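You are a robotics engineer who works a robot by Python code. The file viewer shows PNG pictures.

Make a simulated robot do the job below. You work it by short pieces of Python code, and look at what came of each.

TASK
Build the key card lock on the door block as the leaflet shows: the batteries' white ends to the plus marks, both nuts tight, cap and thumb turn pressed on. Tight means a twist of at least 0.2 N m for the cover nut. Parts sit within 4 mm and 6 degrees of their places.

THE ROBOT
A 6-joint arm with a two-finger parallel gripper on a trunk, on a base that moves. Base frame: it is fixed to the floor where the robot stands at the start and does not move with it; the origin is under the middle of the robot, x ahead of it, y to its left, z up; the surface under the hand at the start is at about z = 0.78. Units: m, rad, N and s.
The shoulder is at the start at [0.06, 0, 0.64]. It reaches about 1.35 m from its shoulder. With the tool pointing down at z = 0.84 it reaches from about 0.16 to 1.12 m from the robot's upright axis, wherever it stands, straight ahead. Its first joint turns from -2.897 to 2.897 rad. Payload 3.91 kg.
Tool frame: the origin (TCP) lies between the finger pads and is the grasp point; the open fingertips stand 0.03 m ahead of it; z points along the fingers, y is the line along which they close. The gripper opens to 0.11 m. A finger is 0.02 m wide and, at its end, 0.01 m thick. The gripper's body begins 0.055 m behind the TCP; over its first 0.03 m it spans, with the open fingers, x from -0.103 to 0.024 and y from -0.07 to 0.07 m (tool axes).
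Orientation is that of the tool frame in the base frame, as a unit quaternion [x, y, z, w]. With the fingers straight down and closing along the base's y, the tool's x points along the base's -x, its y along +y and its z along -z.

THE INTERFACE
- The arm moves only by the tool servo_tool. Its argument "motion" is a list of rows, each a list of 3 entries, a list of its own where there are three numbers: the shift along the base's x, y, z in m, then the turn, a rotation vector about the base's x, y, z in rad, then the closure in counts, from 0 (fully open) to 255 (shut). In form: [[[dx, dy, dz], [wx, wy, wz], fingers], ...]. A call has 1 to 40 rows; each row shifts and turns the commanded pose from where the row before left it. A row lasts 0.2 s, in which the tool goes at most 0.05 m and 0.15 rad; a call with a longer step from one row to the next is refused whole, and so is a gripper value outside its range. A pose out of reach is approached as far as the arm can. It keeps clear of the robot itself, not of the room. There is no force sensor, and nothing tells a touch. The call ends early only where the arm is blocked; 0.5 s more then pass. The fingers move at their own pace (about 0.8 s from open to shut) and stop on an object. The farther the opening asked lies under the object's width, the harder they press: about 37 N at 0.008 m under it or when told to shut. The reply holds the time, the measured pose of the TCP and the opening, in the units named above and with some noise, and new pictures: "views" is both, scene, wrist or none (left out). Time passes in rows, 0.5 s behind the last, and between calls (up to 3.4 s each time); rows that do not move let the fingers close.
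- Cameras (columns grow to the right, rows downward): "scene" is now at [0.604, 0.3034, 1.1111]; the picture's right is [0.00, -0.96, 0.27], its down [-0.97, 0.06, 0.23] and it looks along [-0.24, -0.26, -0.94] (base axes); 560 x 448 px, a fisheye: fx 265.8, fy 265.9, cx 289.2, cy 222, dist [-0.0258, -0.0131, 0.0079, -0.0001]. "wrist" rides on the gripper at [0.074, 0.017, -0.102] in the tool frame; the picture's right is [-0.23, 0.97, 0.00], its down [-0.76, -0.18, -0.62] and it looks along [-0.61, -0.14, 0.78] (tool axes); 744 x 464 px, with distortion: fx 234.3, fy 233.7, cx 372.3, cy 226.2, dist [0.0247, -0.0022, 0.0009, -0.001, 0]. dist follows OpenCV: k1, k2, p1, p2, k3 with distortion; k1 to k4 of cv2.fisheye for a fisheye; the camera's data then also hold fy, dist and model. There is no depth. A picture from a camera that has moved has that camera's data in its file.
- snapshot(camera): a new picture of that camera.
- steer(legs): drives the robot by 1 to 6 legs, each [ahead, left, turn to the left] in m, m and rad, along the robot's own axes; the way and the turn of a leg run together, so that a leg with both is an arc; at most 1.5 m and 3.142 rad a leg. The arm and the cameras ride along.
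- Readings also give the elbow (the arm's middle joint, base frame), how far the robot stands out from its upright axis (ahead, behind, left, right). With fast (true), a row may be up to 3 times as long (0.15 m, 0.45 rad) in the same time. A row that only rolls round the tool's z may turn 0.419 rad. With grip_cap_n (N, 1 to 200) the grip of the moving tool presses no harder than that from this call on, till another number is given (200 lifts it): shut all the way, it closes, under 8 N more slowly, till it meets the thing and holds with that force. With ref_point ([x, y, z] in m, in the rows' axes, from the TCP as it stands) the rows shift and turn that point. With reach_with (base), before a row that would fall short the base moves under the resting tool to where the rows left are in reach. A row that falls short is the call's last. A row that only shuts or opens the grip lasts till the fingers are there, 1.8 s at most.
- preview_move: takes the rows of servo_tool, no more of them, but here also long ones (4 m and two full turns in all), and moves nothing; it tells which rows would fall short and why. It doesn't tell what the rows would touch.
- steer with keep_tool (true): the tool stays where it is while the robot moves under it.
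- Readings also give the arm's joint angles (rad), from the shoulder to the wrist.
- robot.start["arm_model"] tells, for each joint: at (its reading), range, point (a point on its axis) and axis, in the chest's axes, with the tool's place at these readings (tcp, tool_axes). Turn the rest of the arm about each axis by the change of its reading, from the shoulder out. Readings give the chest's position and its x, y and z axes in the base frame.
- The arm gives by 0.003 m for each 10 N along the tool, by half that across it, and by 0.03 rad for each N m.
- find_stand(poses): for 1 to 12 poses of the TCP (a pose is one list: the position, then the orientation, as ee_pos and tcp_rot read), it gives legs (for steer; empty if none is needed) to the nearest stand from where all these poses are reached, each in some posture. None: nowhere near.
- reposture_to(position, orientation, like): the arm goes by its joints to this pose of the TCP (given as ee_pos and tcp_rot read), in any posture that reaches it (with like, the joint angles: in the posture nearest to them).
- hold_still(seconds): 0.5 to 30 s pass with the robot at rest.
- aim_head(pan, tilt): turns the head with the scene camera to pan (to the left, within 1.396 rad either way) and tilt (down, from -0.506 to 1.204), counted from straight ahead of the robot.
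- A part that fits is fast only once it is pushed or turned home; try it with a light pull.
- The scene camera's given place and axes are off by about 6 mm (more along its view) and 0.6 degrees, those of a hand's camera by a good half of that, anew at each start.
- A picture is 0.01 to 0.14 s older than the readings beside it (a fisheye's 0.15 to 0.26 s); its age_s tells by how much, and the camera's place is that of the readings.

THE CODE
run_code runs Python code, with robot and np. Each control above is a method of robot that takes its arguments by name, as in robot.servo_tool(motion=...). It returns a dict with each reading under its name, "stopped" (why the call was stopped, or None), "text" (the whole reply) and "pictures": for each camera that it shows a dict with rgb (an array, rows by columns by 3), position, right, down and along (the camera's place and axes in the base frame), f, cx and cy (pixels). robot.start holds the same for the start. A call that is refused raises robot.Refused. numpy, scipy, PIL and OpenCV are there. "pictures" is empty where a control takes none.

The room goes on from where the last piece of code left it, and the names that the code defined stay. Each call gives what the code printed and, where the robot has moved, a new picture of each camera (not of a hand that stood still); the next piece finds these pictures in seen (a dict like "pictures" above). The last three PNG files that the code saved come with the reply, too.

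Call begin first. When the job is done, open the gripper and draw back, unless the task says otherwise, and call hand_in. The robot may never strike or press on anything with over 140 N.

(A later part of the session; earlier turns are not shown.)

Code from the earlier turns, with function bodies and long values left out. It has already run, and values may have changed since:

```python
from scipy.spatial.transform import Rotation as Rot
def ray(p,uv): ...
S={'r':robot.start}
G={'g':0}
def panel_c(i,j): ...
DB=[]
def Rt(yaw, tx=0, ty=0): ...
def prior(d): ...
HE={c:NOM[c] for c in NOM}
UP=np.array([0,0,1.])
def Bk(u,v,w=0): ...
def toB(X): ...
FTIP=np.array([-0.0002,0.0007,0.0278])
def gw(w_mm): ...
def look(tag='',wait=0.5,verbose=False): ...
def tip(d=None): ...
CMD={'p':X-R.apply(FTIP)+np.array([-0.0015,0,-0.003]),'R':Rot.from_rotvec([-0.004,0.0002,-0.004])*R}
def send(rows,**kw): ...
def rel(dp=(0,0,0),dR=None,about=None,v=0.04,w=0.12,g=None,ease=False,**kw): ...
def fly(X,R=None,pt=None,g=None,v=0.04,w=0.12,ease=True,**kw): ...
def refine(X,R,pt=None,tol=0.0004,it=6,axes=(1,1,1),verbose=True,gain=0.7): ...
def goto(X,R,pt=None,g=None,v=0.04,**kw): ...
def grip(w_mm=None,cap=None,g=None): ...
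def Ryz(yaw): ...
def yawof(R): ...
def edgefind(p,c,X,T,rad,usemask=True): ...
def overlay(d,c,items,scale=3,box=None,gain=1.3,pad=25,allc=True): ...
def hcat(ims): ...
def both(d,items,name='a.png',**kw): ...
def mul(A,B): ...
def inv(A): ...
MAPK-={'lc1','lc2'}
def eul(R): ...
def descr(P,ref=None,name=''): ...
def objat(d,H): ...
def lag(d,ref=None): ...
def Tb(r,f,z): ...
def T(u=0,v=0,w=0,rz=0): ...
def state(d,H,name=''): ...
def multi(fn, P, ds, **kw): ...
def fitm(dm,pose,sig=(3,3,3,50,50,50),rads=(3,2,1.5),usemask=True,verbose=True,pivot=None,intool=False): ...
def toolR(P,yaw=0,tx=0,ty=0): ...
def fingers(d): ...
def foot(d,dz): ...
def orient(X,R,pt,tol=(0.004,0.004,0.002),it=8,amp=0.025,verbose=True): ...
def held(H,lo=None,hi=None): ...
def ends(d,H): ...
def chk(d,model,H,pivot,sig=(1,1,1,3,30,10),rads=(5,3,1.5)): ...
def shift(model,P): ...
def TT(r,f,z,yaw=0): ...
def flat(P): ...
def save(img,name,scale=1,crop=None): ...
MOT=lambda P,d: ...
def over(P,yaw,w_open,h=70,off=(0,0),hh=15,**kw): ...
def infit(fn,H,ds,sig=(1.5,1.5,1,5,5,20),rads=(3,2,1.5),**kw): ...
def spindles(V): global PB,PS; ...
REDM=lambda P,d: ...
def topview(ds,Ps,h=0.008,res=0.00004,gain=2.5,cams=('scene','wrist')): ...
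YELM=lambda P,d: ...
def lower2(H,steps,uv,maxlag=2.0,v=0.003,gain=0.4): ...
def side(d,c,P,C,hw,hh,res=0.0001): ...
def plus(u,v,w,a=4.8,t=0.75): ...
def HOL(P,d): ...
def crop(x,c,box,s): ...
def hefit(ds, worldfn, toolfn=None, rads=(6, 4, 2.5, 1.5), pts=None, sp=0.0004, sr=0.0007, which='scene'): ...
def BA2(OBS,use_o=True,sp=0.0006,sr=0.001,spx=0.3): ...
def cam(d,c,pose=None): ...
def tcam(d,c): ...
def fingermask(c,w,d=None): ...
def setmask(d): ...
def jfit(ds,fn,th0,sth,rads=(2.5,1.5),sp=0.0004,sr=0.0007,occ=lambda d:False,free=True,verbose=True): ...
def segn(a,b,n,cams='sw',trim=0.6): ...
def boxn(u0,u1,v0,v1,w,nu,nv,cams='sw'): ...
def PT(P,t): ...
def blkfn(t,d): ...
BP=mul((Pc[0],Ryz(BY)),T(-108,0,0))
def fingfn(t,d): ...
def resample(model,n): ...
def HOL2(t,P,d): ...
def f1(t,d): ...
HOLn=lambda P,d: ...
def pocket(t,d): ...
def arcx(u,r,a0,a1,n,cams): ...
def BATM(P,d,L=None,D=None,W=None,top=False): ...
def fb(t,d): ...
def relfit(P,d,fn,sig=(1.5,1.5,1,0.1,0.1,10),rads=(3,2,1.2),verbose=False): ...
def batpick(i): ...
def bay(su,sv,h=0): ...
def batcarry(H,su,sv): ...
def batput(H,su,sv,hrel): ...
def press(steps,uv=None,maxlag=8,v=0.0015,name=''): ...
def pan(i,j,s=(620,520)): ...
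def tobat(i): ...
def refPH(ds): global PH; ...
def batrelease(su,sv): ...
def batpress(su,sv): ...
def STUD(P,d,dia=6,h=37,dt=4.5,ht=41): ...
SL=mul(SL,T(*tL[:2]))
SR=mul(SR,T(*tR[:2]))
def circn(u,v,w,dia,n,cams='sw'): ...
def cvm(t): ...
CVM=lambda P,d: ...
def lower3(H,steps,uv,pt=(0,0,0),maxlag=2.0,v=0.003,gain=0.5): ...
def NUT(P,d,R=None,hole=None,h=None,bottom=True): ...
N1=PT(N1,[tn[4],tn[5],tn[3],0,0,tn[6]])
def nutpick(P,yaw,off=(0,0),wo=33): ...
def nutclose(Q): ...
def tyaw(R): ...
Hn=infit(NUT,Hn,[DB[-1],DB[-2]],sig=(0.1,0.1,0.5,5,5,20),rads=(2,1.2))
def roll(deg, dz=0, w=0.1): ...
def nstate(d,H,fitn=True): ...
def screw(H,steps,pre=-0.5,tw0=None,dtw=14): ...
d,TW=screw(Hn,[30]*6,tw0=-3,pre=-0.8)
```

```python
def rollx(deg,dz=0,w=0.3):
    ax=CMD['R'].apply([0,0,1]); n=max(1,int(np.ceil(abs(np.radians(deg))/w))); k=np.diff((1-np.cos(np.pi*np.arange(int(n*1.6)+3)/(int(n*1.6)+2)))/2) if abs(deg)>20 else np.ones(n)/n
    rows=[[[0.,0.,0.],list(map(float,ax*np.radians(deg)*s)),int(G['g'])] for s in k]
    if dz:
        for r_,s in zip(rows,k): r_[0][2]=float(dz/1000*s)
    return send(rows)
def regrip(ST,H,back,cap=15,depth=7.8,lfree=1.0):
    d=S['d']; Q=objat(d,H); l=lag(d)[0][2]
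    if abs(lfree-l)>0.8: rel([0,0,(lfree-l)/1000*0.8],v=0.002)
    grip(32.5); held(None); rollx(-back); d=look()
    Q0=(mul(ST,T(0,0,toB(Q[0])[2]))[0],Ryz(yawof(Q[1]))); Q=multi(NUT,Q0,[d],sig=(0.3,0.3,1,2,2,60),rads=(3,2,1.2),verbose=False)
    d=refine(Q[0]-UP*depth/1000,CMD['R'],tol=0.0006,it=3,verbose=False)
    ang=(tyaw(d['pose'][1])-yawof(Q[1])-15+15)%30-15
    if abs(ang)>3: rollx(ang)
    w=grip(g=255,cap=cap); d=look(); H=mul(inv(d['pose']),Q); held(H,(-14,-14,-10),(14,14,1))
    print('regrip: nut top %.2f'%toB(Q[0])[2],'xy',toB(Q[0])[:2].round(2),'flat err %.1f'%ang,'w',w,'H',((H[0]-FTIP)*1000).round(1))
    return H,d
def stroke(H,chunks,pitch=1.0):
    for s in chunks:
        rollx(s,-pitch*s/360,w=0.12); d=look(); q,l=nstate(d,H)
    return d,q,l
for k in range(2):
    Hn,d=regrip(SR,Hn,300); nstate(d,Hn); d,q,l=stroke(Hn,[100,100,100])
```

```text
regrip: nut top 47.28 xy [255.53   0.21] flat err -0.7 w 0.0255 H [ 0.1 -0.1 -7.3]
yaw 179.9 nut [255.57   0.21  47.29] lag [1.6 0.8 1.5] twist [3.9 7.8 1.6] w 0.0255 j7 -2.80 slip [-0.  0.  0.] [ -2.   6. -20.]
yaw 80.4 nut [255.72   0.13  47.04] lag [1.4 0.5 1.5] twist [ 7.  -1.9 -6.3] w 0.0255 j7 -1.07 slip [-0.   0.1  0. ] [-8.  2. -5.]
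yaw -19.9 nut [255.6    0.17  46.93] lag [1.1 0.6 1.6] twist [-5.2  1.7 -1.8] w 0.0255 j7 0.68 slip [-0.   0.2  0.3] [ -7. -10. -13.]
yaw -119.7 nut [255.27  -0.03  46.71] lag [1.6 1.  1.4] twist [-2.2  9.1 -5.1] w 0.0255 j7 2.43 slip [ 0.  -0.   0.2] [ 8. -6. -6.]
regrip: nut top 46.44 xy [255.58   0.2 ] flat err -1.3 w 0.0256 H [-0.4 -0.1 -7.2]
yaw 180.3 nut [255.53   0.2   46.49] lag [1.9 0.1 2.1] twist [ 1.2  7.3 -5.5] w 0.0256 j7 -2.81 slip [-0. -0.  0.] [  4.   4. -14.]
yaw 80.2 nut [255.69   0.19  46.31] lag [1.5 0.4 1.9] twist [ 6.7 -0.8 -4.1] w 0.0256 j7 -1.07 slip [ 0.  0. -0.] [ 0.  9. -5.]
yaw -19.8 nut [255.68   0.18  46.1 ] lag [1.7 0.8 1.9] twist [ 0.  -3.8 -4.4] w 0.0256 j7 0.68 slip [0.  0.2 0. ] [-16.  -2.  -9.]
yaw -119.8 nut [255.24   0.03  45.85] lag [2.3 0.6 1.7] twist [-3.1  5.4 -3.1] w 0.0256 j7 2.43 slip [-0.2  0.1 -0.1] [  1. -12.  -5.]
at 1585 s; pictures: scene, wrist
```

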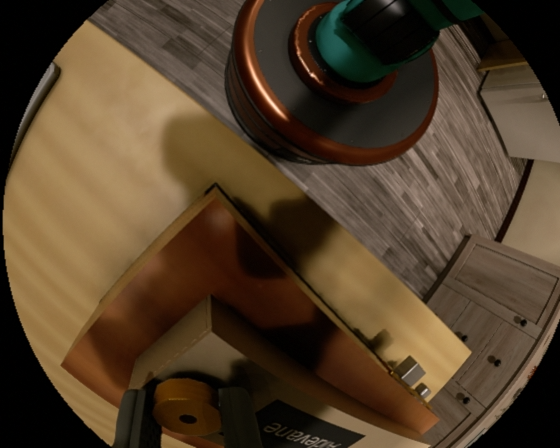

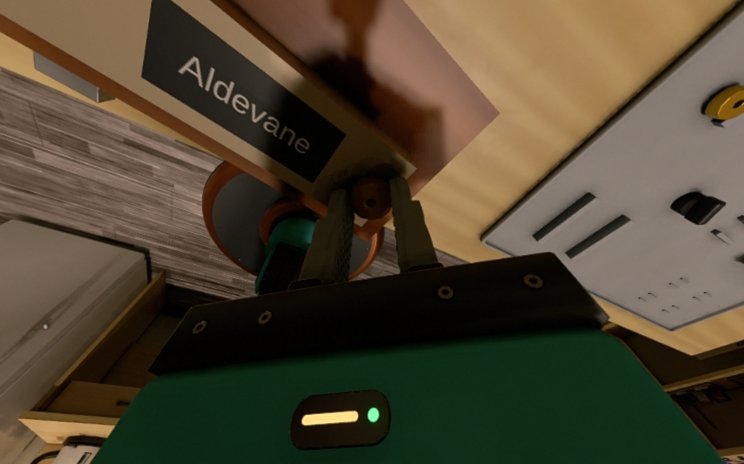

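```python
def stroke(H,chunks,pitch=1.0,lim=-12):
    for s in chunks:
        rollx(s,-pitch*s/360,w=0.15); d=look(); q,l=nstate(d,H)
        if l[1][2]<lim or d['r']['grip_width']>0.0261: print('twist rose'); return d,q,False
    return d,q,True
for k in range(6):
    Hn,d=regrip(SR,Hn,300,lfree=1.5); d,q,ok=stroke(Hn,[150,150])
    if not ok or q[2]<40.9: break
```

```text
regrip: nut top 45.66 xy [255.56   0.22] flat err -0.5 w 0.0256 H [-0.2 -0.1 -7.4]
yaw 30.2 nut [255.51   0.07  45.41] lag [ 1.8 -0.4  0.9] twist [-5.8 -3.4 -4.1] w 0.0256 j7 -0.20 slip [ 0.2 -0.1 -0.1] [11.  1. -5.]
yaw -119.7 nut [255.31  -0.05  45.11] lag [ 2.5 -0.4  0.6] twist [-7.1  7.  -4.7] w 0.0256 j7 2.43 slip [ 0.  -0.  -0.2] [-1.  3. -5.]
regrip: nut top 44.84 xy [255.56   0.18] flat err -0.2 w 0.0256 H [ 0.3 -0.1 -7.8]
yaw 30.0 nut [255.49   0.05  44.57] lag [ 2.5 -0.9 -0.1] twist [-6.8 -1.9 -0.6] w 0.0256 j7 -0.19 slip [-0.  -0.2 -0.1] [  5. -14.   1.]
yaw -119.4 nut [255.24  -0.02  44.26] lag [ 2.7 -0.1 -0.4] twist [ -7.    5.3 -11.2] w 0.0256 j7 2.42 slip [-0.1 -0.  -0.3] [-3.  3. 16.]
regrip: nut top 44.14 xy [255.54   0.2 ] flat err -1.6 w 0.0257 H [-0.3 -0.1 -8.6]
yaw 30.7 nut [255.43   0.06  44.3 ] lag [ 2.5 -0.4 -1.7] twist [  5.2  -6.8 -11.7] w 0.0256 j7 -0.21 slip [ 1.  -1.5 -0.8] [ 3. -1. 30.]
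yaw -119.6 nut [255.25   0.    44.38] lag [ 2.4  1.3 -1.9] twist [-1.8  7.9 -6.5] w 0.0256 j7 2.43 slip [ 0.2 -0.1 -0.5] [  3.   8. -19.]
regrip: nut top 44.09 xy [255.56   0.19] flat err -0.5 w 0.0253 H [ 0.5 -0.1 -8.1]
yaw 30.2 nut [255.47   0.05  44.27] lag [ 1.2 -0.3 -2.9] twist [ 2.4 -1.6 -3.4] w 0.0254 j7 -0.20 slip [-0.2  0.  -0.6] [ -6.  -3. -39.]
yaw -119.7 nut [255.32   0.02  44.33] lag [ 1.9  0.1 -3.4] twist [-6.1  6.3 -5.1] w 0.0257 j7 2.43 slip [ 0.3  1.2 -0.6] [  2.  -4. -81.]
regrip: nut top 44.07 xy [255.4    0.19] flat err 2.0 w 0.026 H [-0.6 -0.2 -7.8]
yaw 30.8 nut [255.5    0.09  44.29] lag [ 2.4  0.3 -3. ] twist [  1.3  -4.5 -13.9] w 0.0259 j7 -0.21 slip [-0.   0.3  0.1] [ -7.   6. -86.]
twist rose
at 1711 s; pictures: scene, wrist
```

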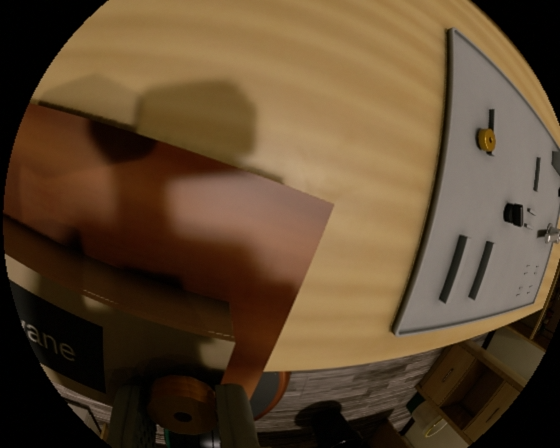

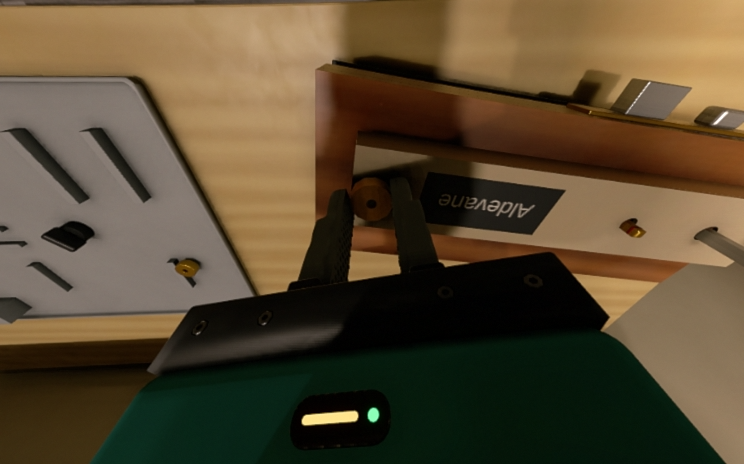

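```python
def nutyaw(ds,ST,h=44.15,y0=None):
    best=None
    for y in ([y0] if y0 is not None else (0,10,20)):
        Q0=(mul(ST,T(-0.1,0.15,h))[0],Ryz(y)); Q=multi(NUT,Q0,ds,sig=(0.3,0.3,0.5,2,2,200),rads=(3,2,1.2,1.0),verbose=False)
        best=(best or [])+[yawof(Q[1])%30]
    return best,Q
l=lag(d)[0][2]; rel([0,0,(1.2-l)/1000*0.8],v=0.002); grip(32.5); held(None)
rel([0,0,0.025],v=0.01); dA=look(); rollx(-60); dB=look(); rollx(60)
print(nutyaw([dA,dB],SR)); ys,Qn=nutyaw([dA,dB],SR); descr(Qn,BP,'nut')
save(hcat([overlay(x,c,[(NUT(Qn,x),Qn,(255,0,255))],scale=6,allc=False,pad=20,gain=2) for x in (dA,dB) for c in HE]),'a.png')
```

```text
([np.float64(6.0456915874835255), np.float64(6.4216081616433875), np.float64(17.40668869471902)], (array([0.4865, 0.1497, 0.9122]), Rotation.from_matrix(array([[ 0.2992,  0.9542, -0.0002],
                            [-0.9542,  0.2992,  0.0003],
                            [ 0.0003,  0.0001,  1.    ]]))))
nut pos mm [255.6    0.04  44.24] rot mrad [  0.1  -0.3 148.6]
at 1719 s; pictures: scene, wrist, a.png
```

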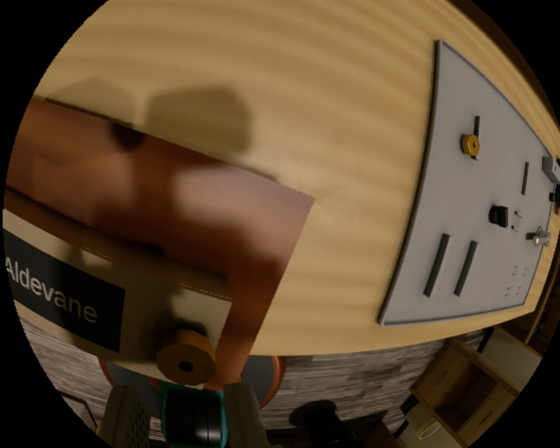

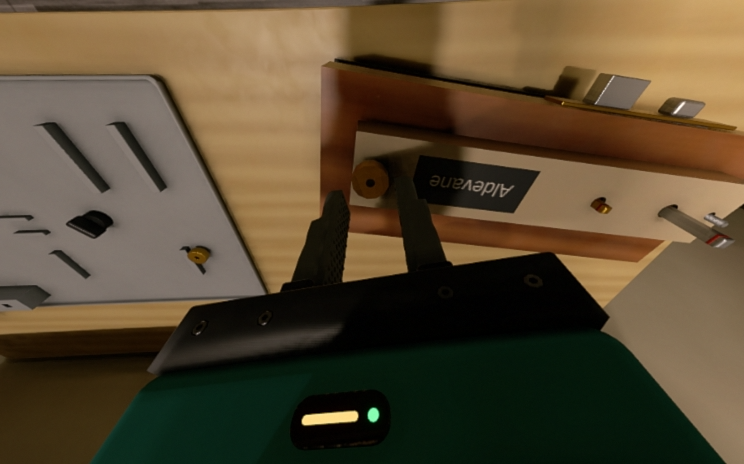

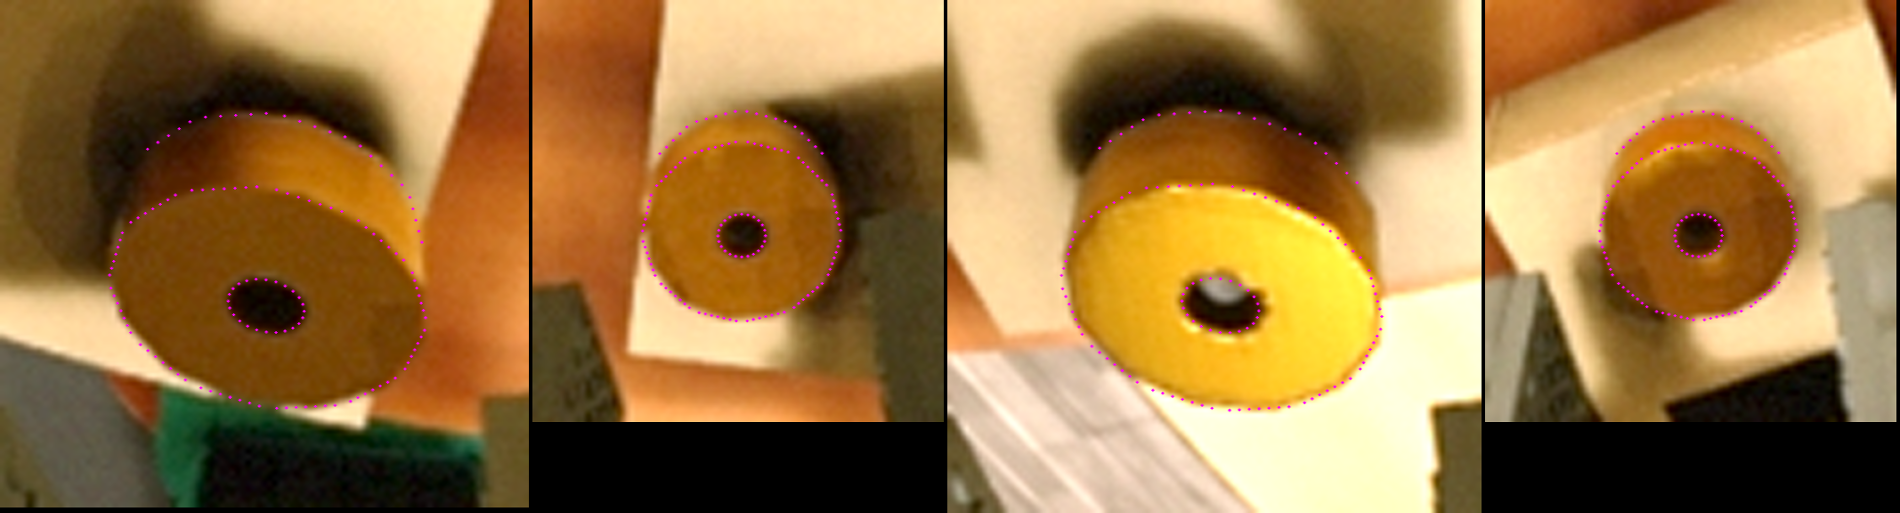

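```python
def nyaw(ds,C,cams=('scene',)):
    A=[];Rr=[];W=[]
    for d in ds:
        setmask(d)
        for c in cams:
            p=cam(d,c); an=np.radians(np.arange(0,360,2.)); X=C+0.01315*np.c_[np.cos(an),np.sin(an),0*an]
            q,n,ok,g=edgefind(p,c,X,np.c_[-np.sin(an),np.cos(an),0*an],2.0,True)
            if ok.sum()<20: continue
            D=ray(p,q[ok]); Y=p['position']+D*((C[2]-p['position'][2])/D[:,2])[:,None]-C
            a=np.arctan2(Y[:,1],Y[:,0]); r=np.hypot(Y[:,0],Y[:,1])*1000; w=np.minimum(g[ok],20)/20
            B=np.c_[np.ones(len(a)),np.cos(a),np.sin(a),np.cos(2*a),np.sin(2*a)]; k=np.linalg.lstsq(B*w[:,None],r*w,rcond=None)[0]; A+=list(a);Rr+=list(r-B@k);W+=list(w)
    A,Rr,W=map(np.array,(A,Rr,W)); W=W/(1+(Rr/0.4)**2); B=np.c_[np.cos(12*A),np.sin(12*A)]; k=np.linalg.lstsq(B*W[:,None],Rr*W,rcond=None)[0]
    return round((np.degrees(np.arctan2(k[1],k[0]))/12+90)%30,1),round(float(np.hypot(*k)),2)
CN=mul(SR,T(-0.05,0.1,44.2))[0]
print(nyaw([dA],CN),nyaw([dB],CN),nyaw([dA,dB],CN))
print('history',[(round(x['r']['t']),round(tyaw(x['pose'][1])),nyaw([x],CN)) for x in DB[-26:-2] if x['r']['grip_width']>0.03])
def tighten(CN,yaw_near,cap=200,n=10,step=0.35,lim=-19,y=None):
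    y=y if y is not None else nyaw([S['d']],CN)[0]; ty=y+15; ty+=30*round((yaw_near-ty)/30)
    rollx(tyaw(S['d']['pose'][1])-ty); d=goto(CN+UP*0.002,CMD['R'],it=1,v=0.008); d=goto(CN-UP*0.0085,CMD['R'],it=3,v=0.004,tol=0.0005)
    rollx(-1.5); rollx(1.5); d=look(); t0=lag(d)[1][2]; print('free twist',t0.round(1),'nut yaw',nyaw([d],CN),'tool',round(tyaw(d['pose'][1]),1))
    w=grip(g=255,cap=cap); d=look(); y0=tyaw(d['pose'][1]); print('gripped',w,lag(d)[1][2].round(1))
    for i in range(n):
        rollx(step); d=look(); l=lag(d); print('cmd %.2f hand %.2f twist %.1f w %.4f'%((i+1)*step,y0-tyaw(d['pose'][1]),l[1][2],d['r']['grip_width']),nyaw([d],CN))
        if l[1][2]<lim: break
    return d
S['d']=look(); d=tighten(CN,25,y=nyaw([dA,dB],CN)[0])
```

```text
(np.float64(6.0), 0.13) (np.float64(5.9), 0.12) (np.float64(5.9), 0.13)
history [(1644, 180, (np.float64(17.5), 0.08)), (1645, 180, (np.float64(17.4), 0.08)), (1646, 180, (np.float64(18.6), 0.09)), (1647, 180, (np.float64(18.7), 0.08)), (1648, 180, (np.float64(17.9), 0.06)), (1672, 181, (np.float64(16.4), 0.09)), (1672, 181, (np.float64(16.2), 0.11)), (1673, 181, (np.float64(15.3), 0.08)), (1674, 181, (np.float64(18.9), 0.08)), (1699, 181, (np.float64(8.6), 0.07)), (1699, 181, (np.float64(10.1), 0.1)), (1701, 181, (np.float64(8.5), 0.11)), (1702, 181, (np.float64(7.6), 0.07)), (1703, 181, (np.float64(8.9), 0.1))]
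it 1 err mm [-0.46  0.86  1.46] mrad [ 6.9  0.2 11.3] cmd-meas [ 0.3 -2.5 -3.5] nloc -1 w 0.0319
it 3 err mm [-0.49  0.12 -0.6 ] mrad [ 6.8  0.3 11.3] cmd-meas [-0.2 -2.  -2.9] nloc -1 w 0.0319
free twist -14.4 nut yaw (np.float64(6.3), 0.11) tool 21.1
gripped 0.025 -8.2
cmd 0.35 hand 0.00 twist -14.3 w 0.0250 (np.float64(6.2), 0.16)
cmd 0.70 hand 0.33 twist -14.8 w 0.0250 (np.float64(7.2), 0.16)
cmd 1.05 hand 0.69 twist -14.6 w 0.0250 (np.float64(6.5), 0.16)
cmd 1.40 hand 0.99 twist -15.4 w 0.0250 (np.float64(6.7), 0.12)
cmd 1.75 hand 1.28 twist -16.5 w 0.0250 (np.float64(5.9), 0.07)
cmd 2.10 hand 1.61 twist -16.8 w 0.0250 (np.float64(4.4), 0.06)
cmd 2.45 hand 2.04 twist -15.4 w 0.0250 (np.float64(2.5), 0.07)
cmd 2.80 hand 2.36 twist -16.0 w 0.0250 (np.float64(2.8), 0.09)
cmd 3.15 hand 2.69 twist -16.3 w 0.0250 (np.float64(1.9), 0.11)
cmd 3.50 hand 2.97 twist -17.5 w 0.0250 (np.float64(1.9), 0.12)
at 1740 s; pictures: scene, wrist
```

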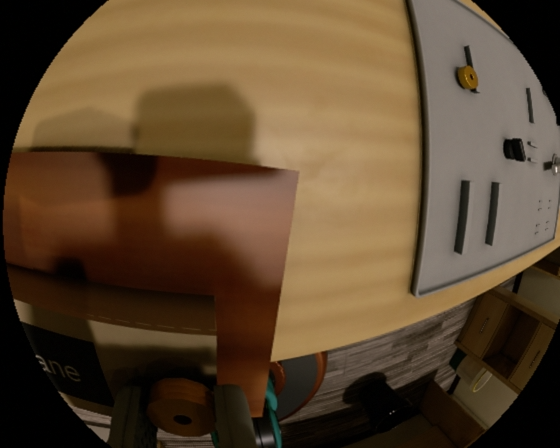

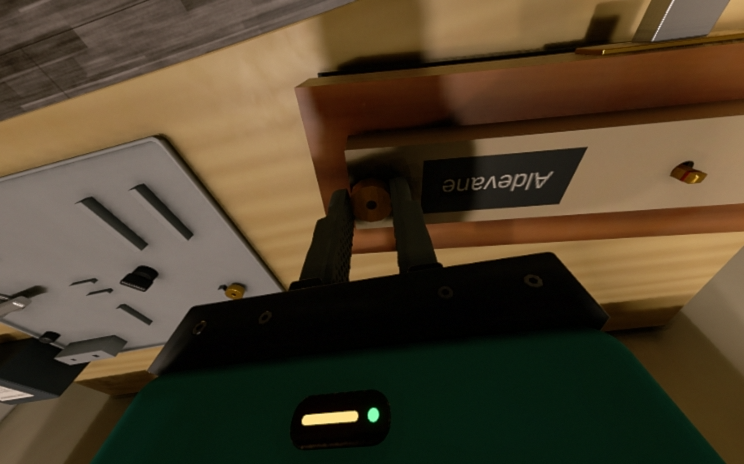

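```python
grip(32.5); d=look(); print('after release twist',lag(d)[1][2].round(1),nyaw([d],CN))
rel([0,0,0.025],v=0.01); dA=look(); rollx(-60); dB=look(); rollx(60); dC=look()
print(nyaw([dA],CN),nyaw([dB],CN),nyaw([dC],CN),[lag(x)[1][2].round(1) for x in (dA,dB,dC)])
Qn=multi(NUT,(CN,Ryz(nyaw([dA,dB,dC],CN)[0])),[dA,dB,dC],sig=(0.3,0.3,0.5,2,2,30),rads=(2,1.2)); descr(Qn,BP,'nut')
```

```text
after release twist -8.7 (np.float64(2.4), 0.18)
(np.float64(4.3), 0.1) (np.float64(2.7), 0.14) (np.float64(4.1), 0.09) [np.float64(-8.1), np.float64(-1055.8), np.float64(-10.9)]
fit n 713 med 0.18 inl 0.96 dx [-0.05  0.   -0.03  0.52 -0.17 -4.72] sd [ 0.03  0.03  0.04  1.86  1.88 12.3 ]
nut pos mm [255.56   0.1   44.17] rot mrad [   0.5   -0.2 -102.4]
at 1748 s; pictures: scene, wrist
```

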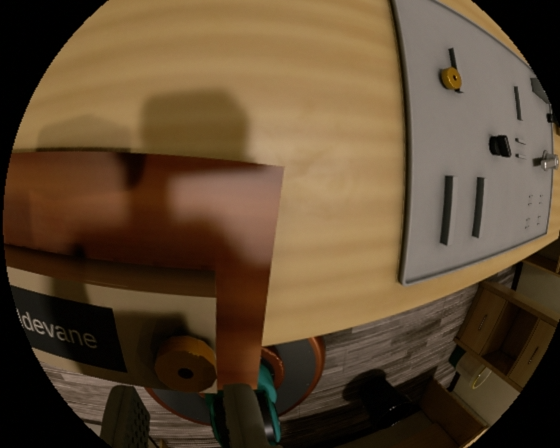

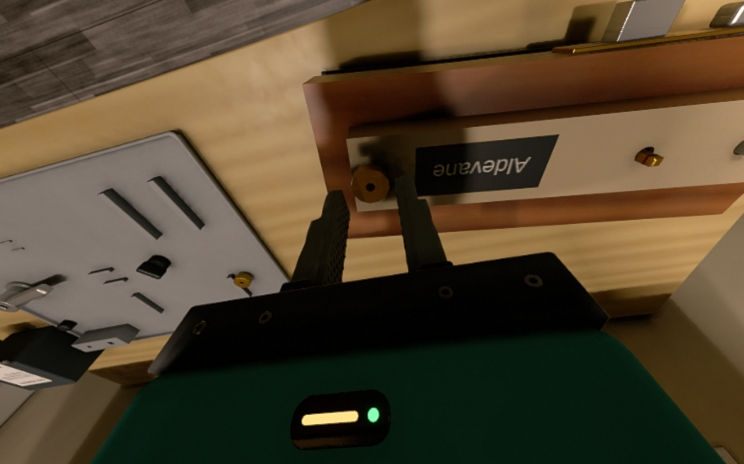

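```python
def tighten(CN,yaw_near,cap=200,n=10,step=1.5,dlim=13,y=None,depth=8.5):
    y=y if y is not None else nyaw([S['d']],CN)[0]; ty=y+15; ty+=30*round((yaw_near-ty)/30)
    rollx(tyaw(S['d']['pose'][1])-ty); d=goto(CN+UP*0.002,CMD['R'],it=1,v=0.008,verbose=False); d=goto(CN-UP*depth/1000,CMD['R'],it=3,v=0.004,tol=0.0005,verbose=False)
    rollx(-4.5); tw=[]
    for i in range(3): rollx(1.5); d=look(); tw.append(lag(d)[1][2])
    t0=min(tw); print('free twist',np.round(tw,1),'nut yaw',nyaw([d],CN),'tool',round(tyaw(d['pose'][1]),1))
    w=grip(g=255,cap=cap); d=look(); y0=tyaw(d['pose'][1]); print('gripped',w,lag(d)[1][2].round(1))
    for i in range(n):
        rollx(step); d=look(wait=0.5); l=lag(d); print('cmd %.2f hand %.2f twist %.1f w %.4f'%((i+1)*step,y0-tyaw(d['pose'][1]),l[1][2],d['r']['grip_width']),nyaw([d],CN),toB(tip(d)).round(1))
        if l[1][2]<t0-dlim or d['r']['grip_width']>w+0.0006: break
    return d
d=tighten(CN,25,y=3.3,n=14)
```

```text
free twist [-8.2 -8.4 -9. ] nut yaw (np.float64(1.7), 0.15) tool 18.2
gripped 0.0254 -8.9
cmd 1.50 hand 1.28 twist -12.7 w 0.0254 (np.float64(1.8), 0.19) [255.6   0.5  36.3]
cmd 3.00 hand 2.59 twist -16.0 w 0.0254 (np.float64(0.8), 0.18) [255.6   0.5  36.3]
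cmd 4.50 hand 3.89 twist -19.5 w 0.0254 (np.float64(0.4), 0.19) [255.6   0.5  36.2]
cmd 6.00 hand 5.91 twist -10.5 w 0.0254 (np.float64(28.0), 0.09) [255.6   0.4  36.2]
cmd 7.50 hand 7.23 twist -13.5 w 0.0254 (np.float64(25.7), 0.17) [255.7   0.3  36.2]
cmd 9.00 hand 8.66 twist -14.9 w 0.0254 (np.float64(24.8), 0.14) [255.6   0.3  36.2]
cmd 10.50 hand 9.98 twist -17.9 w 0.0254 (np.float64(25.4), 0.15) [255.6   0.2  36.2]
cmd 12.00 hand 11.35 twist -20.2 w 0.0254 (np.float64(23.9), 0.16) [255.7   0.2  36.2]
cmd 13.50 hand 13.16 twist -14.7 w 0.0254 (np.float64(21.3), 0.14) [255.7   0.2  36.2]
cmd 15.00 hand 14.58 twist -16.2 w 0.0254 (np.float64(20.2), 0.15) [255.7   0.1  36.1]
cmd 16.50 hand 15.90 twist -19.4 w 0.0254 (np.float64(18.5), 0.11) [255.7   0.1  36.1]
cmd 18.00 hand 17.69 twist -14.2 w 0.0254 (np.float64(17.4), 0.14) [255.7   0.1  36.1]
cmd 19.50 hand 19.06 twist -16.6 w 0.0254 (np.float64(16.8), 0.15) [255.6   0.1  36.2]
cmd 21.00 hand 20.71 twist -13.9 w 0.0254 (np.float64(15.9), 0.15) [255.6   0.1  36.1]
at 1777 s; pictures: scene, wrist
```

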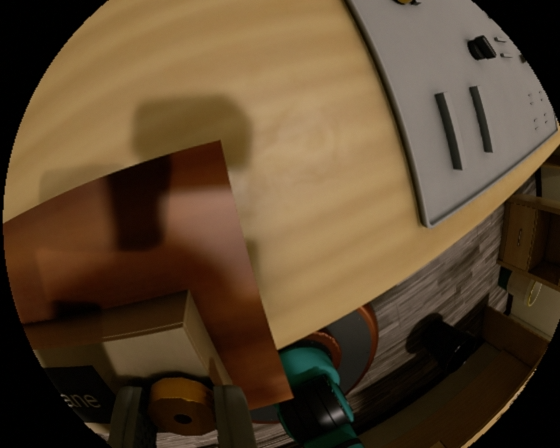

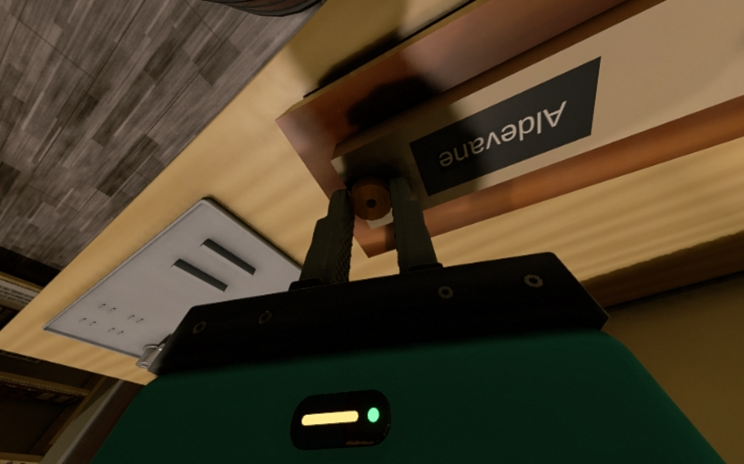

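```python
AM=robot.start['arm_model']
def fk(r):
    q=np.array(r['joint angles']); p=np.array(AM['tcp']); R=Rot.from_matrix(np.array(AM['tool_axes']).T)
    for j in range(6,-1,-1):
        ax=np.array(AM['axis'][j],float)
        if not ax.any(): continue
        Q=Rot.from_rotvec(ax/np.linalg.norm(ax)*(q[j]-AM['at'][j])); p=np.array(AM['point'][j])+Q.apply(p-np.array(AM['point'][j])); R=Q*R
    return p,R
for x in DB[-20:]:
    Rv=x['pose'][1]; Rp=prior(x)[1]; Rj=fk(x['r'])[1]
    print(round(x['r']['t'],1),'w',x['r']['grip_width'],'vis %.2f'%tyaw(Rv),'vis-reported %.1f'%((Rv*Rp.inv()).as_rotvec()[2]*1000),'vis-joints %.1f'%((Rv*Rj.inv()).as_rotvec()[2]*1000),x['r']['joint angles'])
```

```text
1755.6 w 0.0323 vis 18.10 vis-reported -0.7 vis-joints -0.8 [-0.335, -0.232, 0.0, 2.049, 0.009, 1.321, 0.016]
1756.5 w 0.0323 vis 18.11 vis-reported -0.9 vis-joints -0.8 [-0.333, -0.234, 0.0, 2.047, 0.009, 1.325, 0.014]
1758.2 w 0.0323 vis 21.15 vis-reported -1.3 vis-joints -0.6 [-0.332, -0.234, 0.0, 2.049, 0.009, 1.318, -0.04]
1759.1 w 0.0323 vis 19.66 vis-reported -1.4 vis-joints -1.7 [-0.335, -0.236, 0.0, 2.051, 0.009, 1.319, -0.012]
1760.2 w 0.0323 vis 18.19 vis-reported -0.7 vis-joints -1.3 [-0.335, -0.234, 0.0, 2.049, 0.009, 1.319, 0.014]
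1761.9 w 0.0254 vis 18.19 vis-reported -0.8 vis-joints 0.1 [-0.333, -0.234, 0.0, 2.049, 0.007, 1.321, 0.014]
1762.9 w 0.0254 vis 16.90 vis-reported 0.3 vis-joints 0.8 [-0.333, -0.234, 0.0, 2.049, 0.007, 1.321, 0.037]
1763.9 w 0.0254 vis 15.59 vis-reported -0.9 vis-joints -0.1 [-0.333, -0.234, 0.0, 2.049, 0.007, 1.321, 0.059]
1764.9 w 0.0254 vis 14.30 vis-reported -0.4 vis-joints 2.2 [-0.333, -0.234, 0.0, 2.049, 0.007, 1.321, 0.084]
1766.1 w 0.0254 vis 12.28 vis-reported -0.0 vis-joints 0.0 [-0.333, -0.236, 0.0, 2.051, 0.007, 1.319, 0.117]
1767.1 w 0.0254 vis 10.95 vis-reported -0.0 vis-joints 0.4 [-0.335, -0.236, 0.0, 2.051, 0.005, 1.316, 0.143]
1768.3 w 0.0254 vis 9.53 vis-reported -0.1 vis-joints 0.6 [-0.333, -0.236, 0.0, 2.049, 0.005, 1.319, 0.166]
1769.2 w 0.0254 vis 8.21 vis-reported 0.5 vis-joints -0.1 [-0.333, -0.237, 0.0, 2.051, 0.007, 1.318, 0.188]
1770.2 w 0.0254 vis 6.83 vis-reported -0.3 vis-joints 0.5 [-0.333, -0.236, 0.0, 2.051, 0.005, 1.318, 0.213]
1771.2 w 0.0254 vis 5.02 vis-reported 0.7 vis-joints -0.6 [-0.335, -0.237, 0.0, 2.051, 0.003, 1.316, 0.246]
1772.4 w 0.0254 vis 3.60 vis-reported 0.4 vis-joints 1.1 [-0.333, -0.236, 0.0, 2.051, 0.009, 1.319, 0.269]
1773.3 w 0.0254 vis 2.29 vis-reported 1.0 vis-joints -0.8 [-0.335, -0.237, 0.0, 2.051, 0.005, 1.316, 0.293]
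1774.3 w 0.0254 vis 0.49 vis-reported 0.1 vis-joints 2.8 [-0.333, -0.236, 0.0, 2.051, 0.009, 1.318, 0.325]
1775.3 w 0.0254 vis -0.87 vis-reported 1.0 vis-joints 0.0 [-0.335, -0.237, 0.0, 2.051, 0.005, 1.316, 0.349]
1776.5 w 0.0254 vis -2.52 vis-reported 1.4 vis-joints 1.2 [-0.333, -0.237, 0.0, 2.051, 0.005, 1.316, 0.377]
at 1777 s; pictures: none, as the robot has not moved
```

```python
def creep(n,step,CN=None,stop=None):
    out=[]; y0=tyaw(S['d']['pose'][1])
    for i in range(n):
        rollx(step); d=look(wait=0.5); t=lag(d)[1][2]; out.append((round(y0-tyaw(d['pose'][1]),1),round(float(t),1),d['r']['grip_width'])+((float(nyaw([d],CN)[0]),) if CN is not None else ()))
        if stop is not None and t<stop: break
    print(' '.join('%.1f:%.1f'%o[:2]+('(%.0f)'%o[3] if len(o)>3 else '') for o in out),'w',out[-1][2]); return out
o1=creep(30,0.4,CN,stop=-30)
```

```text
0.1:-18.4(16) 0.6:-16.8(14) 1.0:-16.9(13) 1.4:-18.1(14) 1.9:-16.4(13) 2.2:-18.1(14) 2.5:-18.3(13) 2.9:-18.9(12) 3.8:-10.7(11) 3.8:-16.8(11) 4.1:-18.9(10) 4.4:-21.0(11) 5.3:-12.1(10) 5.4:-18.1(11) 5.7:-19.3(11) 6.2:-18.3(10) 6.5:-19.9(10) 7.2:-13.4(10) 7.3:-19.1(10) 8.1:-12.9(8) 8.1:-18.3(8) 8.4:-20.3(7) 9.3:-11.4(6) 9.4:-17.1(6) 9.7:-19.5(6) 10.5:-12.9(6) 10.8:-14.6(5) 11.0:-16.8(5) 11.3:-18.9(4) 11.6:-20.7(4) w 0.0254
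at 1804 s; pictures: scene, wrist
```

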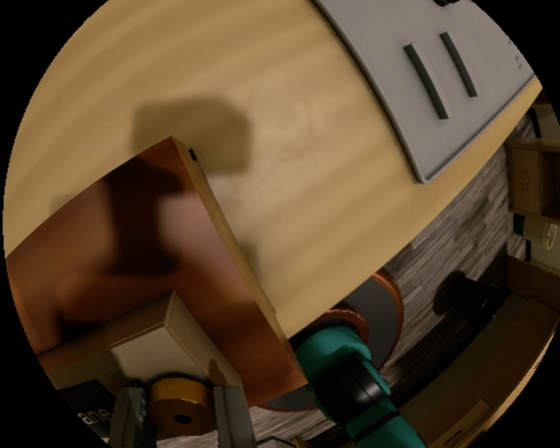

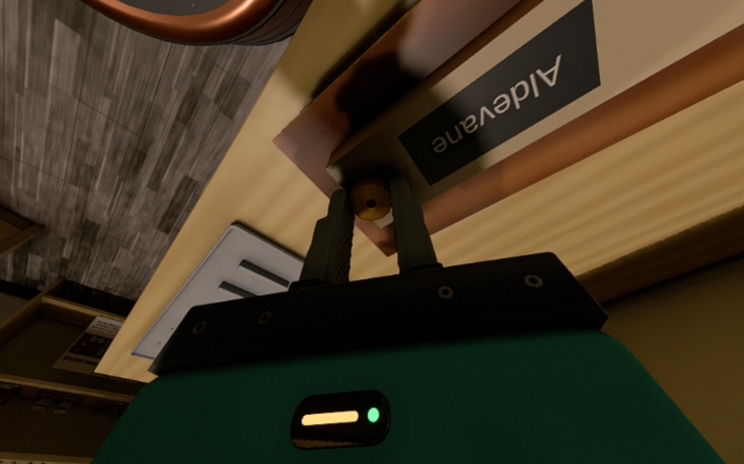

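```python
grip(32.5); d=look(); print('after release',lag(d)[1][2].round(1),nyaw([d],CN))
rollx(-12); d=look(); o2=creep(24,0.4)
rel([0,0,0.025],v=0.01); dA=look(); print(nyaw([dA],CN))
Qn=multi(NUT,(CN,Ryz(nyaw([dA],CN)[0])),[dA],sig=(0.3,0.3,0.5,2,2,30),rads=(2,1.2)); descr(Qn,BP,'nut')
```

```text
after release -11.8 (np.float64(3.8), 0.11)
0.5:-13.2 1.0:-11.4 1.5:-9.5 2.0:-7.9 2.0:-14.9 2.5:-13.4 3.0:-11.3 3.5:-9.6 3.5:-16.6 4.0:-15.1 4.5:-13.2 5.0:-11.6 5.5:-9.7 6.0:-8.0 6.0:-15.0 6.5:-13.6 6.9:-12.1 7.5:-10.2 8.0:-8.1 8.0:-15.0 8.5:-13.6 9.0:-11.7 9.5:-9.5 9.5:-16.6 w 0.0322
(np.float64(4.6), 0.04)
fit n 258 med 0.21 inl 0.93 dx [-0.04  0.02 -0.05  0.11  0.03  1.45] sd [ 0.05  0.05  0.07  1.94  1.96 17.93]
nut pos mm [255.57   0.12  44.15] rot mrad [  0.1   0.  -73.5]
at 1834 s; pictures: scene, wrist
```

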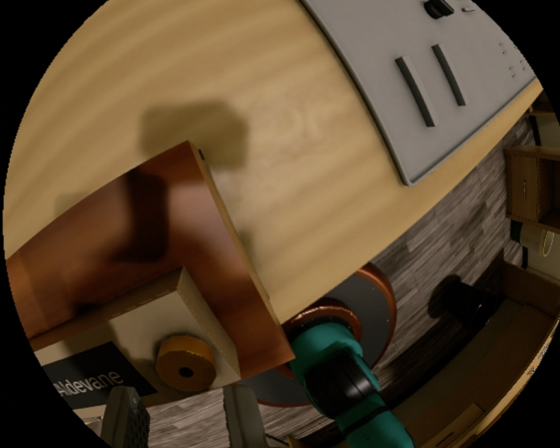

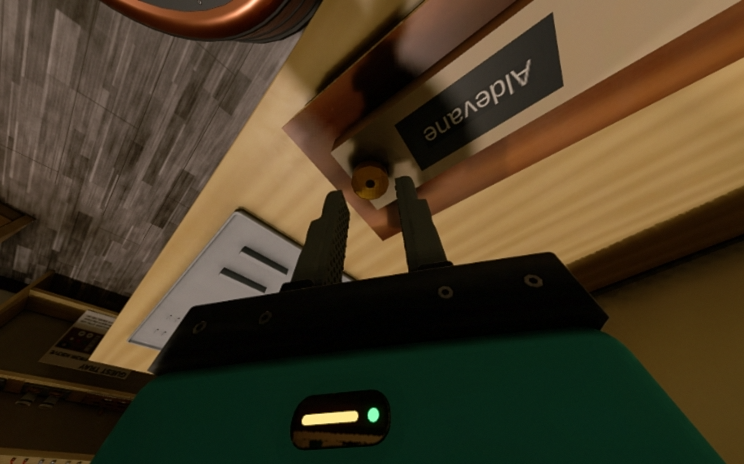

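```python
def sync():
    d=look(); CMD['p']=d['pose'][0].copy(); CMD['R']=d['pose'][1]; return d
d=look(); CMD['p']=CMD['p']+np.array([0,0,(0.3-lag(d)[0][2])/1000])-np.array([0.0003,-0.0015,0]); CMD['R']=Rot.from_rotvec([0,0,0.010])*CMD['R']; print(lag(d))
NR=Qn
fly(Bk(255,0,110)); fly(Tb(0.28,0.66,0.975),toolR(N1,-105)); fly(mul(N1,T(-2.5,0,40))[0])
def nutpick(P,yaw,off=(0,0),wo=32.5,depth=6.2):
    R=toolR(P,yaw); d=goto(mul(P,T(off[0],off[1],7))[0],R,it=1,v=0.01,g=gw(wo))
    d=orient(mul(P,T(off[0],off[1],7))[0],R,FTIP,tol=(0.007,0.007,0.02),it=2,amp=0.02)
    Q=relfit(P,d,NUT,sig=(1.5,1.5,1,0.1,0.1,20)); descr(Q,P,'seen')
    if np.linalg.norm(Q[0]-P[0])>0.002: return None,d
    d=goto(mul(Q,T(off[0],off[1],-2))[0],R,it=2,v=0.004); l0=lag(d)[0][2]
    for s in (2,depth-4):
        rel([0,0,-s/1000],v=0.002); d=look(); print((mul(inv(Q),(tip(d),Q[1]))[0]*1000).round(2),lag(d)[0].round(1))
        if l0-lag(d)[0][2]>1.8: print('contact'); return None,d
    return nutclose(Q)
MAPK.discard('n1')
Hn,d=nutpick(N1,-105,off=(-2.2,0.6))
if Hn: both(d,[(NUT(objat(d,Hn),d),objat(d,Hn),(255,0,255))],allc=False)
```

```text
(array([ 1.6294, -0.2014,  0.3   ]), array([-2.5433, -5.3598,  2.1346]))
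it 1 err mm [ 0.65  0.13 -0.69] mrad [-0.1 -9.3  4.3] cmd-meas [-0.8 -0.3  1.2] nloc 0 w 0.0322
  orient [-0.  -9.3  4.3]
  orient [-1.3  3.7  4. ]
seen pos mm [-0.64  0.07  0.14] rot mrad [-0.  -0.   0.5]
it 2 err mm [-0.29 -0.33 -0.85] mrad [ 0.5 -3.7  3.8] cmd-meas [0.8 0.8 2.1] nloc 0 w 0.0322
[-3.17 -0.41 -4.65] [0.3 1.7 1.9]
[-2.06  0.75 -6.41] [-0.5  0.3  1.4]
[-2.06  0.74 -6.45] [-0.5  0.3  1.5]
w 0.0254
fit n 165 med 0.21 inl 0.98 dx [-0.01  0.02 -0.04  0.55  0.98  1.11] sd [ 0.07  0.09  0.07  4.6   4.03 16.95]
in-hand change pos mm [-0.01  0.02 -0.04] rot mrad [0.5 1.  1.1]
H [-1.76 -0.07 -6.6 ] [    1.7     1.6 -2886.4] 0.0254
at 1857 s; pictures: scene, wrist, a.png
```

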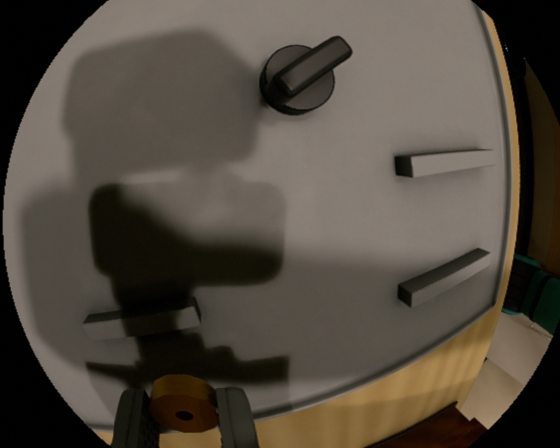

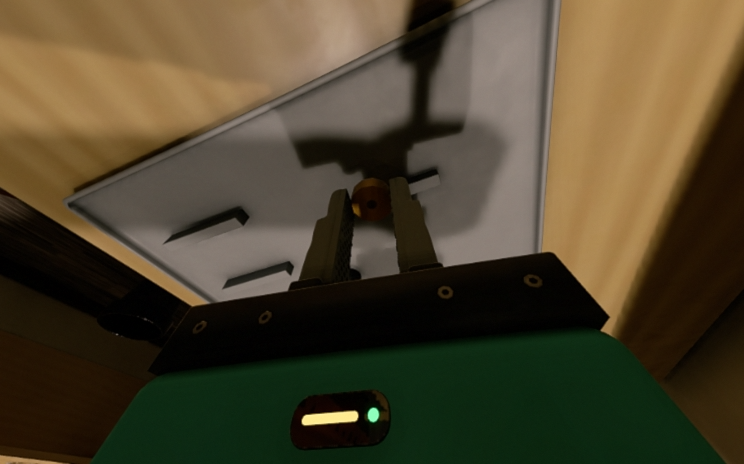

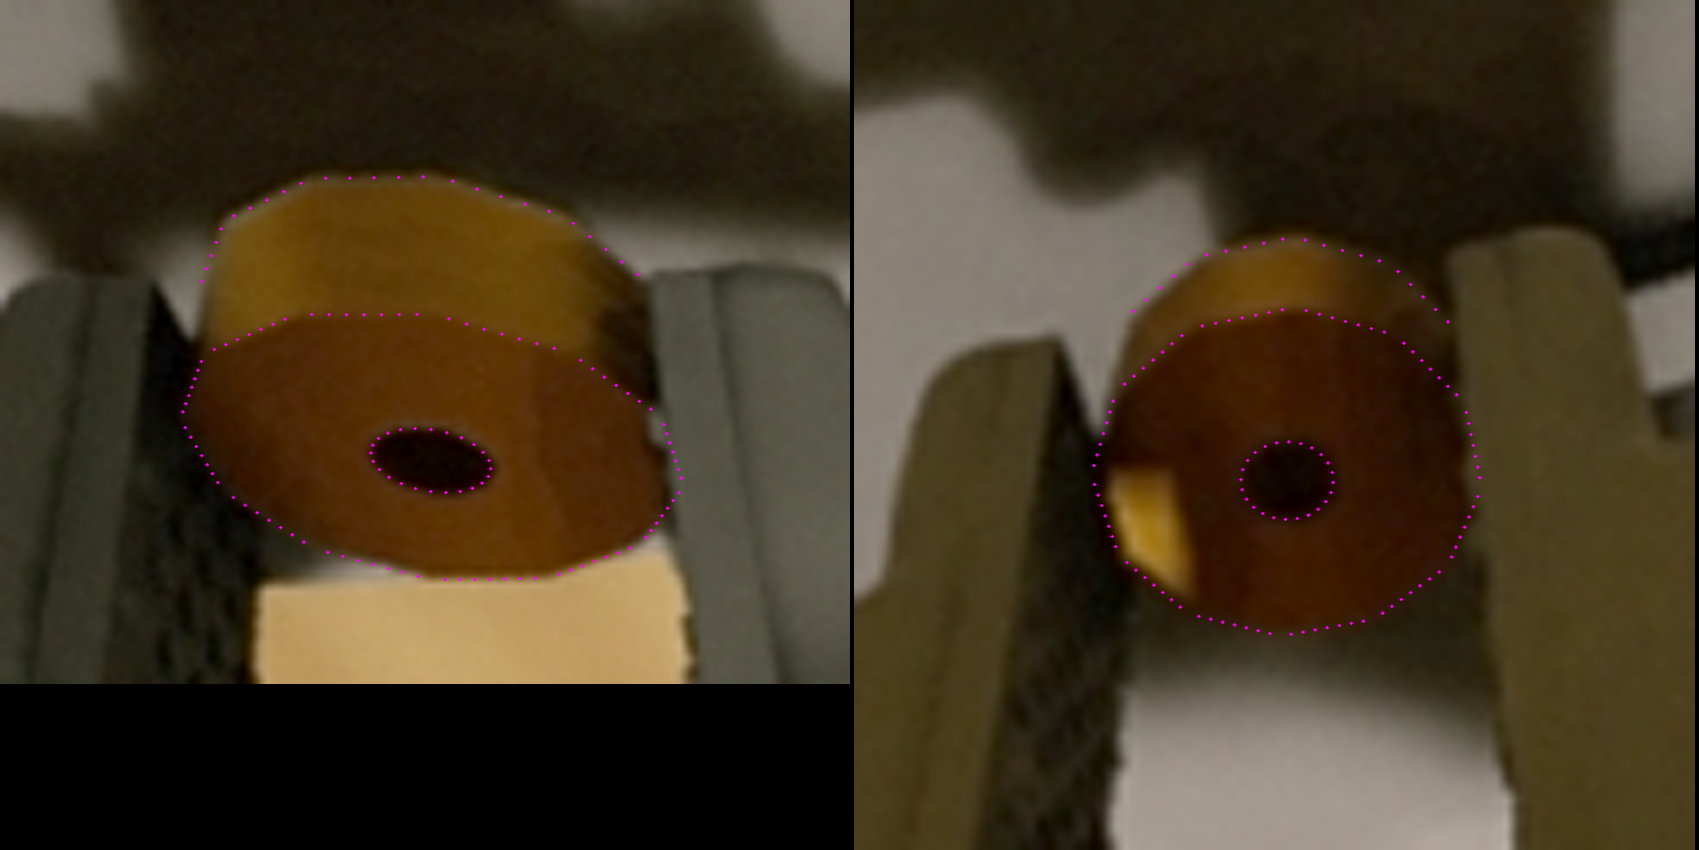

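```python
print('leaflet',toB(panel_c(0,0)).round(),toB(panel_c(2,3)).round())
held(Hn,(-14,-14,-15),(14,14,1))
fly(tip(d)*[1,1,0]+[0,0,0.985])
fly(Bk(200,40,130),Rt(10),pt=Hn[0]); fly(Bk(60,10,130),Rt(110),pt=Hn[0]); fly(mul(SL,T(0,0,120))[0],Rt(200),pt=Hn[0])
print(S['r']['joint angles'])
X=mul(SL,T(0,0,90))[0]; d=goto(X,Rt(200),Hn[0],it=1,v=0.015)
X=mul(SL,T(0,0,61))[0]; d=goto(X,Rt(200),Hn[0],it=1,v=0.01)
d=orient(X,Rt(200),Hn[0],tol=(0.006,0.006,0.05),it=2,amp=0.02)
Hn=infit(NUT,Hn,[d],sig=(0.1,0.1,0.5,5,5,20),rads=(2,1.2))
d=refine(X,Rt(200),Hn[0],tol=0.0003,it=5,axes=(1,1,0.3)); state(d,Hn)
```

```text
leaflet [243. 451. 444.] [552. 422. 298.]
[-0.862, -0.021, 0.0, 1.709, -0.007, 1.459, -2.63]
it 1 err mm [ 0.68 -0.67 -0.42] mrad [-9.8 -1.6  2.9] cmd-meas [-0.4 -0.2  1.4] nloc -1 w 0.0254
it 1 err mm [-1.03 -0.87 -0.72] mrad [-9.9 -2.2  2.7] cmd-meas [ 1.  -0.4  2.1] nloc -1 w 0.0254
  orient [-9.9 -2.2  2.8]
  orient [ 5.2 -1.1  2.9]
fit n 165 med 0.2 inl 0.98 dx [-0.   -0.04 -0.06 -1.04  0.12 -0.21] sd [ 0.05  0.06  0.06  4.47  3.9  16.4 ]
in-hand change pos mm [-0.   -0.04 -0.06] rot mrad [-1.   0.1 -0.2]
it 2 err mm [0.01 0.26 0.39] mrad [ 5. -1.  3.] cmd-meas [ 0.7 -0.4  0.9] nloc -1 w 0.0254
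 obj [-40.14   0.04  61.39] rot [   -2.1     7.6 -1118.9] lag [0.5 0.7 0.9] [-0.7  2.1 -3. ] w 0.0254
at 1888 s; pictures: scene, wrist
```

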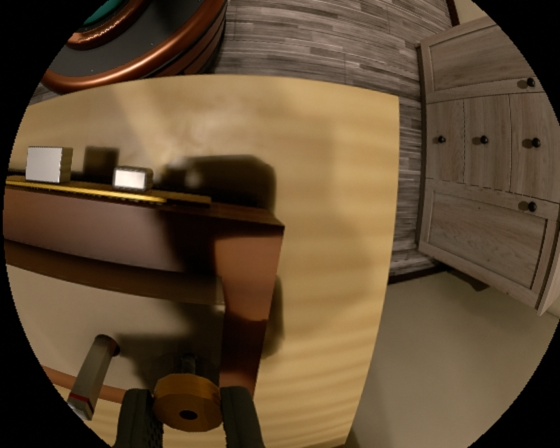

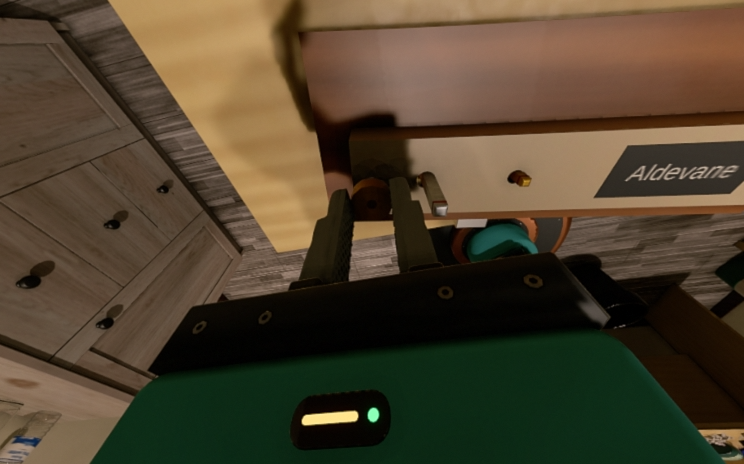

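```python
d,ok=lower3(Hn,[2,1.5,1.5,1.3,1.3,1.3,1.3,1.3,1.3,1.3,1.3,1.3],toB(SL[0])[:2],maxlag=1.9,v=0.002)
q,l=nstate(d,Hn)
if abs(q[2]-48.3)<0.8:
    for s in (30,30,30,30,30,30):
        l=lag(S['d'])[0][2]; dz=float(np.clip(-0.3-l,-0.8,0.8))
        rel([0,0,dz/1000 if abs(dz)>0.4 else 0],Rot.from_rotvec(CMD['R'].apply([0,0,1])*np.radians(s)),about=CMD['R'].apply(Hn[0]),w=0.12); d=look(); nstate(d,Hn)
```

```text
obj [-39.29   0.5   59.03] rot [   -1.5     7.5 -1118.6] lag [-0.2  0.2  1.3] [-1.1  2.4 -3.3] w 0.0254
 obj [-38.79  -0.4   57.05] rot [   -2.      7.7 -1119.1] lag [-1.   0.8  1.7] [-0.8  2.1 -2.9] w 0.0254
 obj [-39.29  -0.07  55.16] rot [   -3.3     9.1 -1118.9] lag [-1.   0.7  2.1] [-0.5  0.3 -3.1] w 0.0254
 obj [-39.75   0.03  54.55] rot [   -1.8     8.1 -1119. ] lag [-0.9  0.6  1.4] [-1.2  1.9 -2.9] w 0.0254
 obj [-40.01   0.88  53.42] rot [   -4.1     3.  -1118.7] lag [-0.7 -0.2  1.3] [ 3.3  4.8 -3.2] w 0.0254
 obj [-39.9    0.37  52.36] rot [   -3.8     3.2 -1118.9] lag [-0.8 -0.2  1. ] [ 2.9  4.8 -3.1] w 0.0254
 obj [-40.65  -0.1   50.82] rot [   -1.2     1.1 -1118.9] lag [-0.   0.1  1.3] [ 1.9  7.7 -3.1] w 0.0254
 obj [-40.1   -0.35  49.37] rot [   -2.      4.1 -1118.8] lag [-0.2  0.4  1.4] [ 1.   5.  -3.2] w 0.0254
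 obj [-39.7   -0.13  49.  ] rot [   -3.7     3.3 -1118.7] lag [-0.4  0.3  0.5] [ 2.8  4.8 -3.3] w 0.0254
 obj [-39.98  -0.01  48.52] rot [   -3.9     3.1 -1118.7] lag [-0.3  0.3 -0.3] [ 3.1  4.8 -3.2] w 0.0252
 obj [-39.98  -0.01  48.49] rot [   -4.1     3.4 -1118.9] lag [-0.2  0.3 -1.6] [ 3.1  4.5 -3. ] w 0.0252
resisted
yaw 200.2 nut [-40.1    0.01  48.21] lag [-0.2  0.3 -1.6] twist [ 3.1  4.5 -3. ] w 0.0252 j7 -2.64 slip [-0.1 -0.1 -0.3] [0. 6. 3.]
yaw 170.1 nut [-39.99   0.14  48.02] lag [-0.2  0.2 -0.7] twist [ 9.5  3.7 -2.4] w 0.0252 j7 -2.12 slip [-0.  -0.  -0.4] [  2.   0. -14.]
yaw 140.0 nut [-39.96   0.2   47.98] lag [-0.2  0.1 -0.3] twist [5.8 2.9 0.5] w 0.0252 j7 -1.59 slip [-0.1 -0.  -0.4] [ 6.  4. -1.]
yaw 110.0 nut [-40.     0.27  47.89] lag [-0.  -0.1 -0.2] twist [8.  1.1 0.7] w 0.0252 j7 -1.06 slip [-0.1  0.1 -0.4] [-4. 10. -2.]
yaw 80.0 nut [-40.01   0.08  47.77] lag [-0.1  0.  -0. ] twist [ 1.9 -2.   0.6] w 0.0252 j7 -0.54 slip [-0.1  0.2 -0.4] [-5.  8. -5.]
yaw 50.2 nut [-39.96   0.06  47.86] lag [-0.2  0.  -0. ] twist [-1.8 -5.1 -3.9] w 0.0252 j7 -0.02 slip [-0.   0.1 -0.3] [  6.   9. -12.]
yaw 19.9 nut [-39.81   0.01  47.69] lag [-0.4  0.1  0.2] twist [-6.9 -3.6  2.6] w 0.0252 j7 0.52 slip [-0.   0.1 -0.3] [ 0.  3. -5.]
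at 1911 s; pictures: scene, wrist
```

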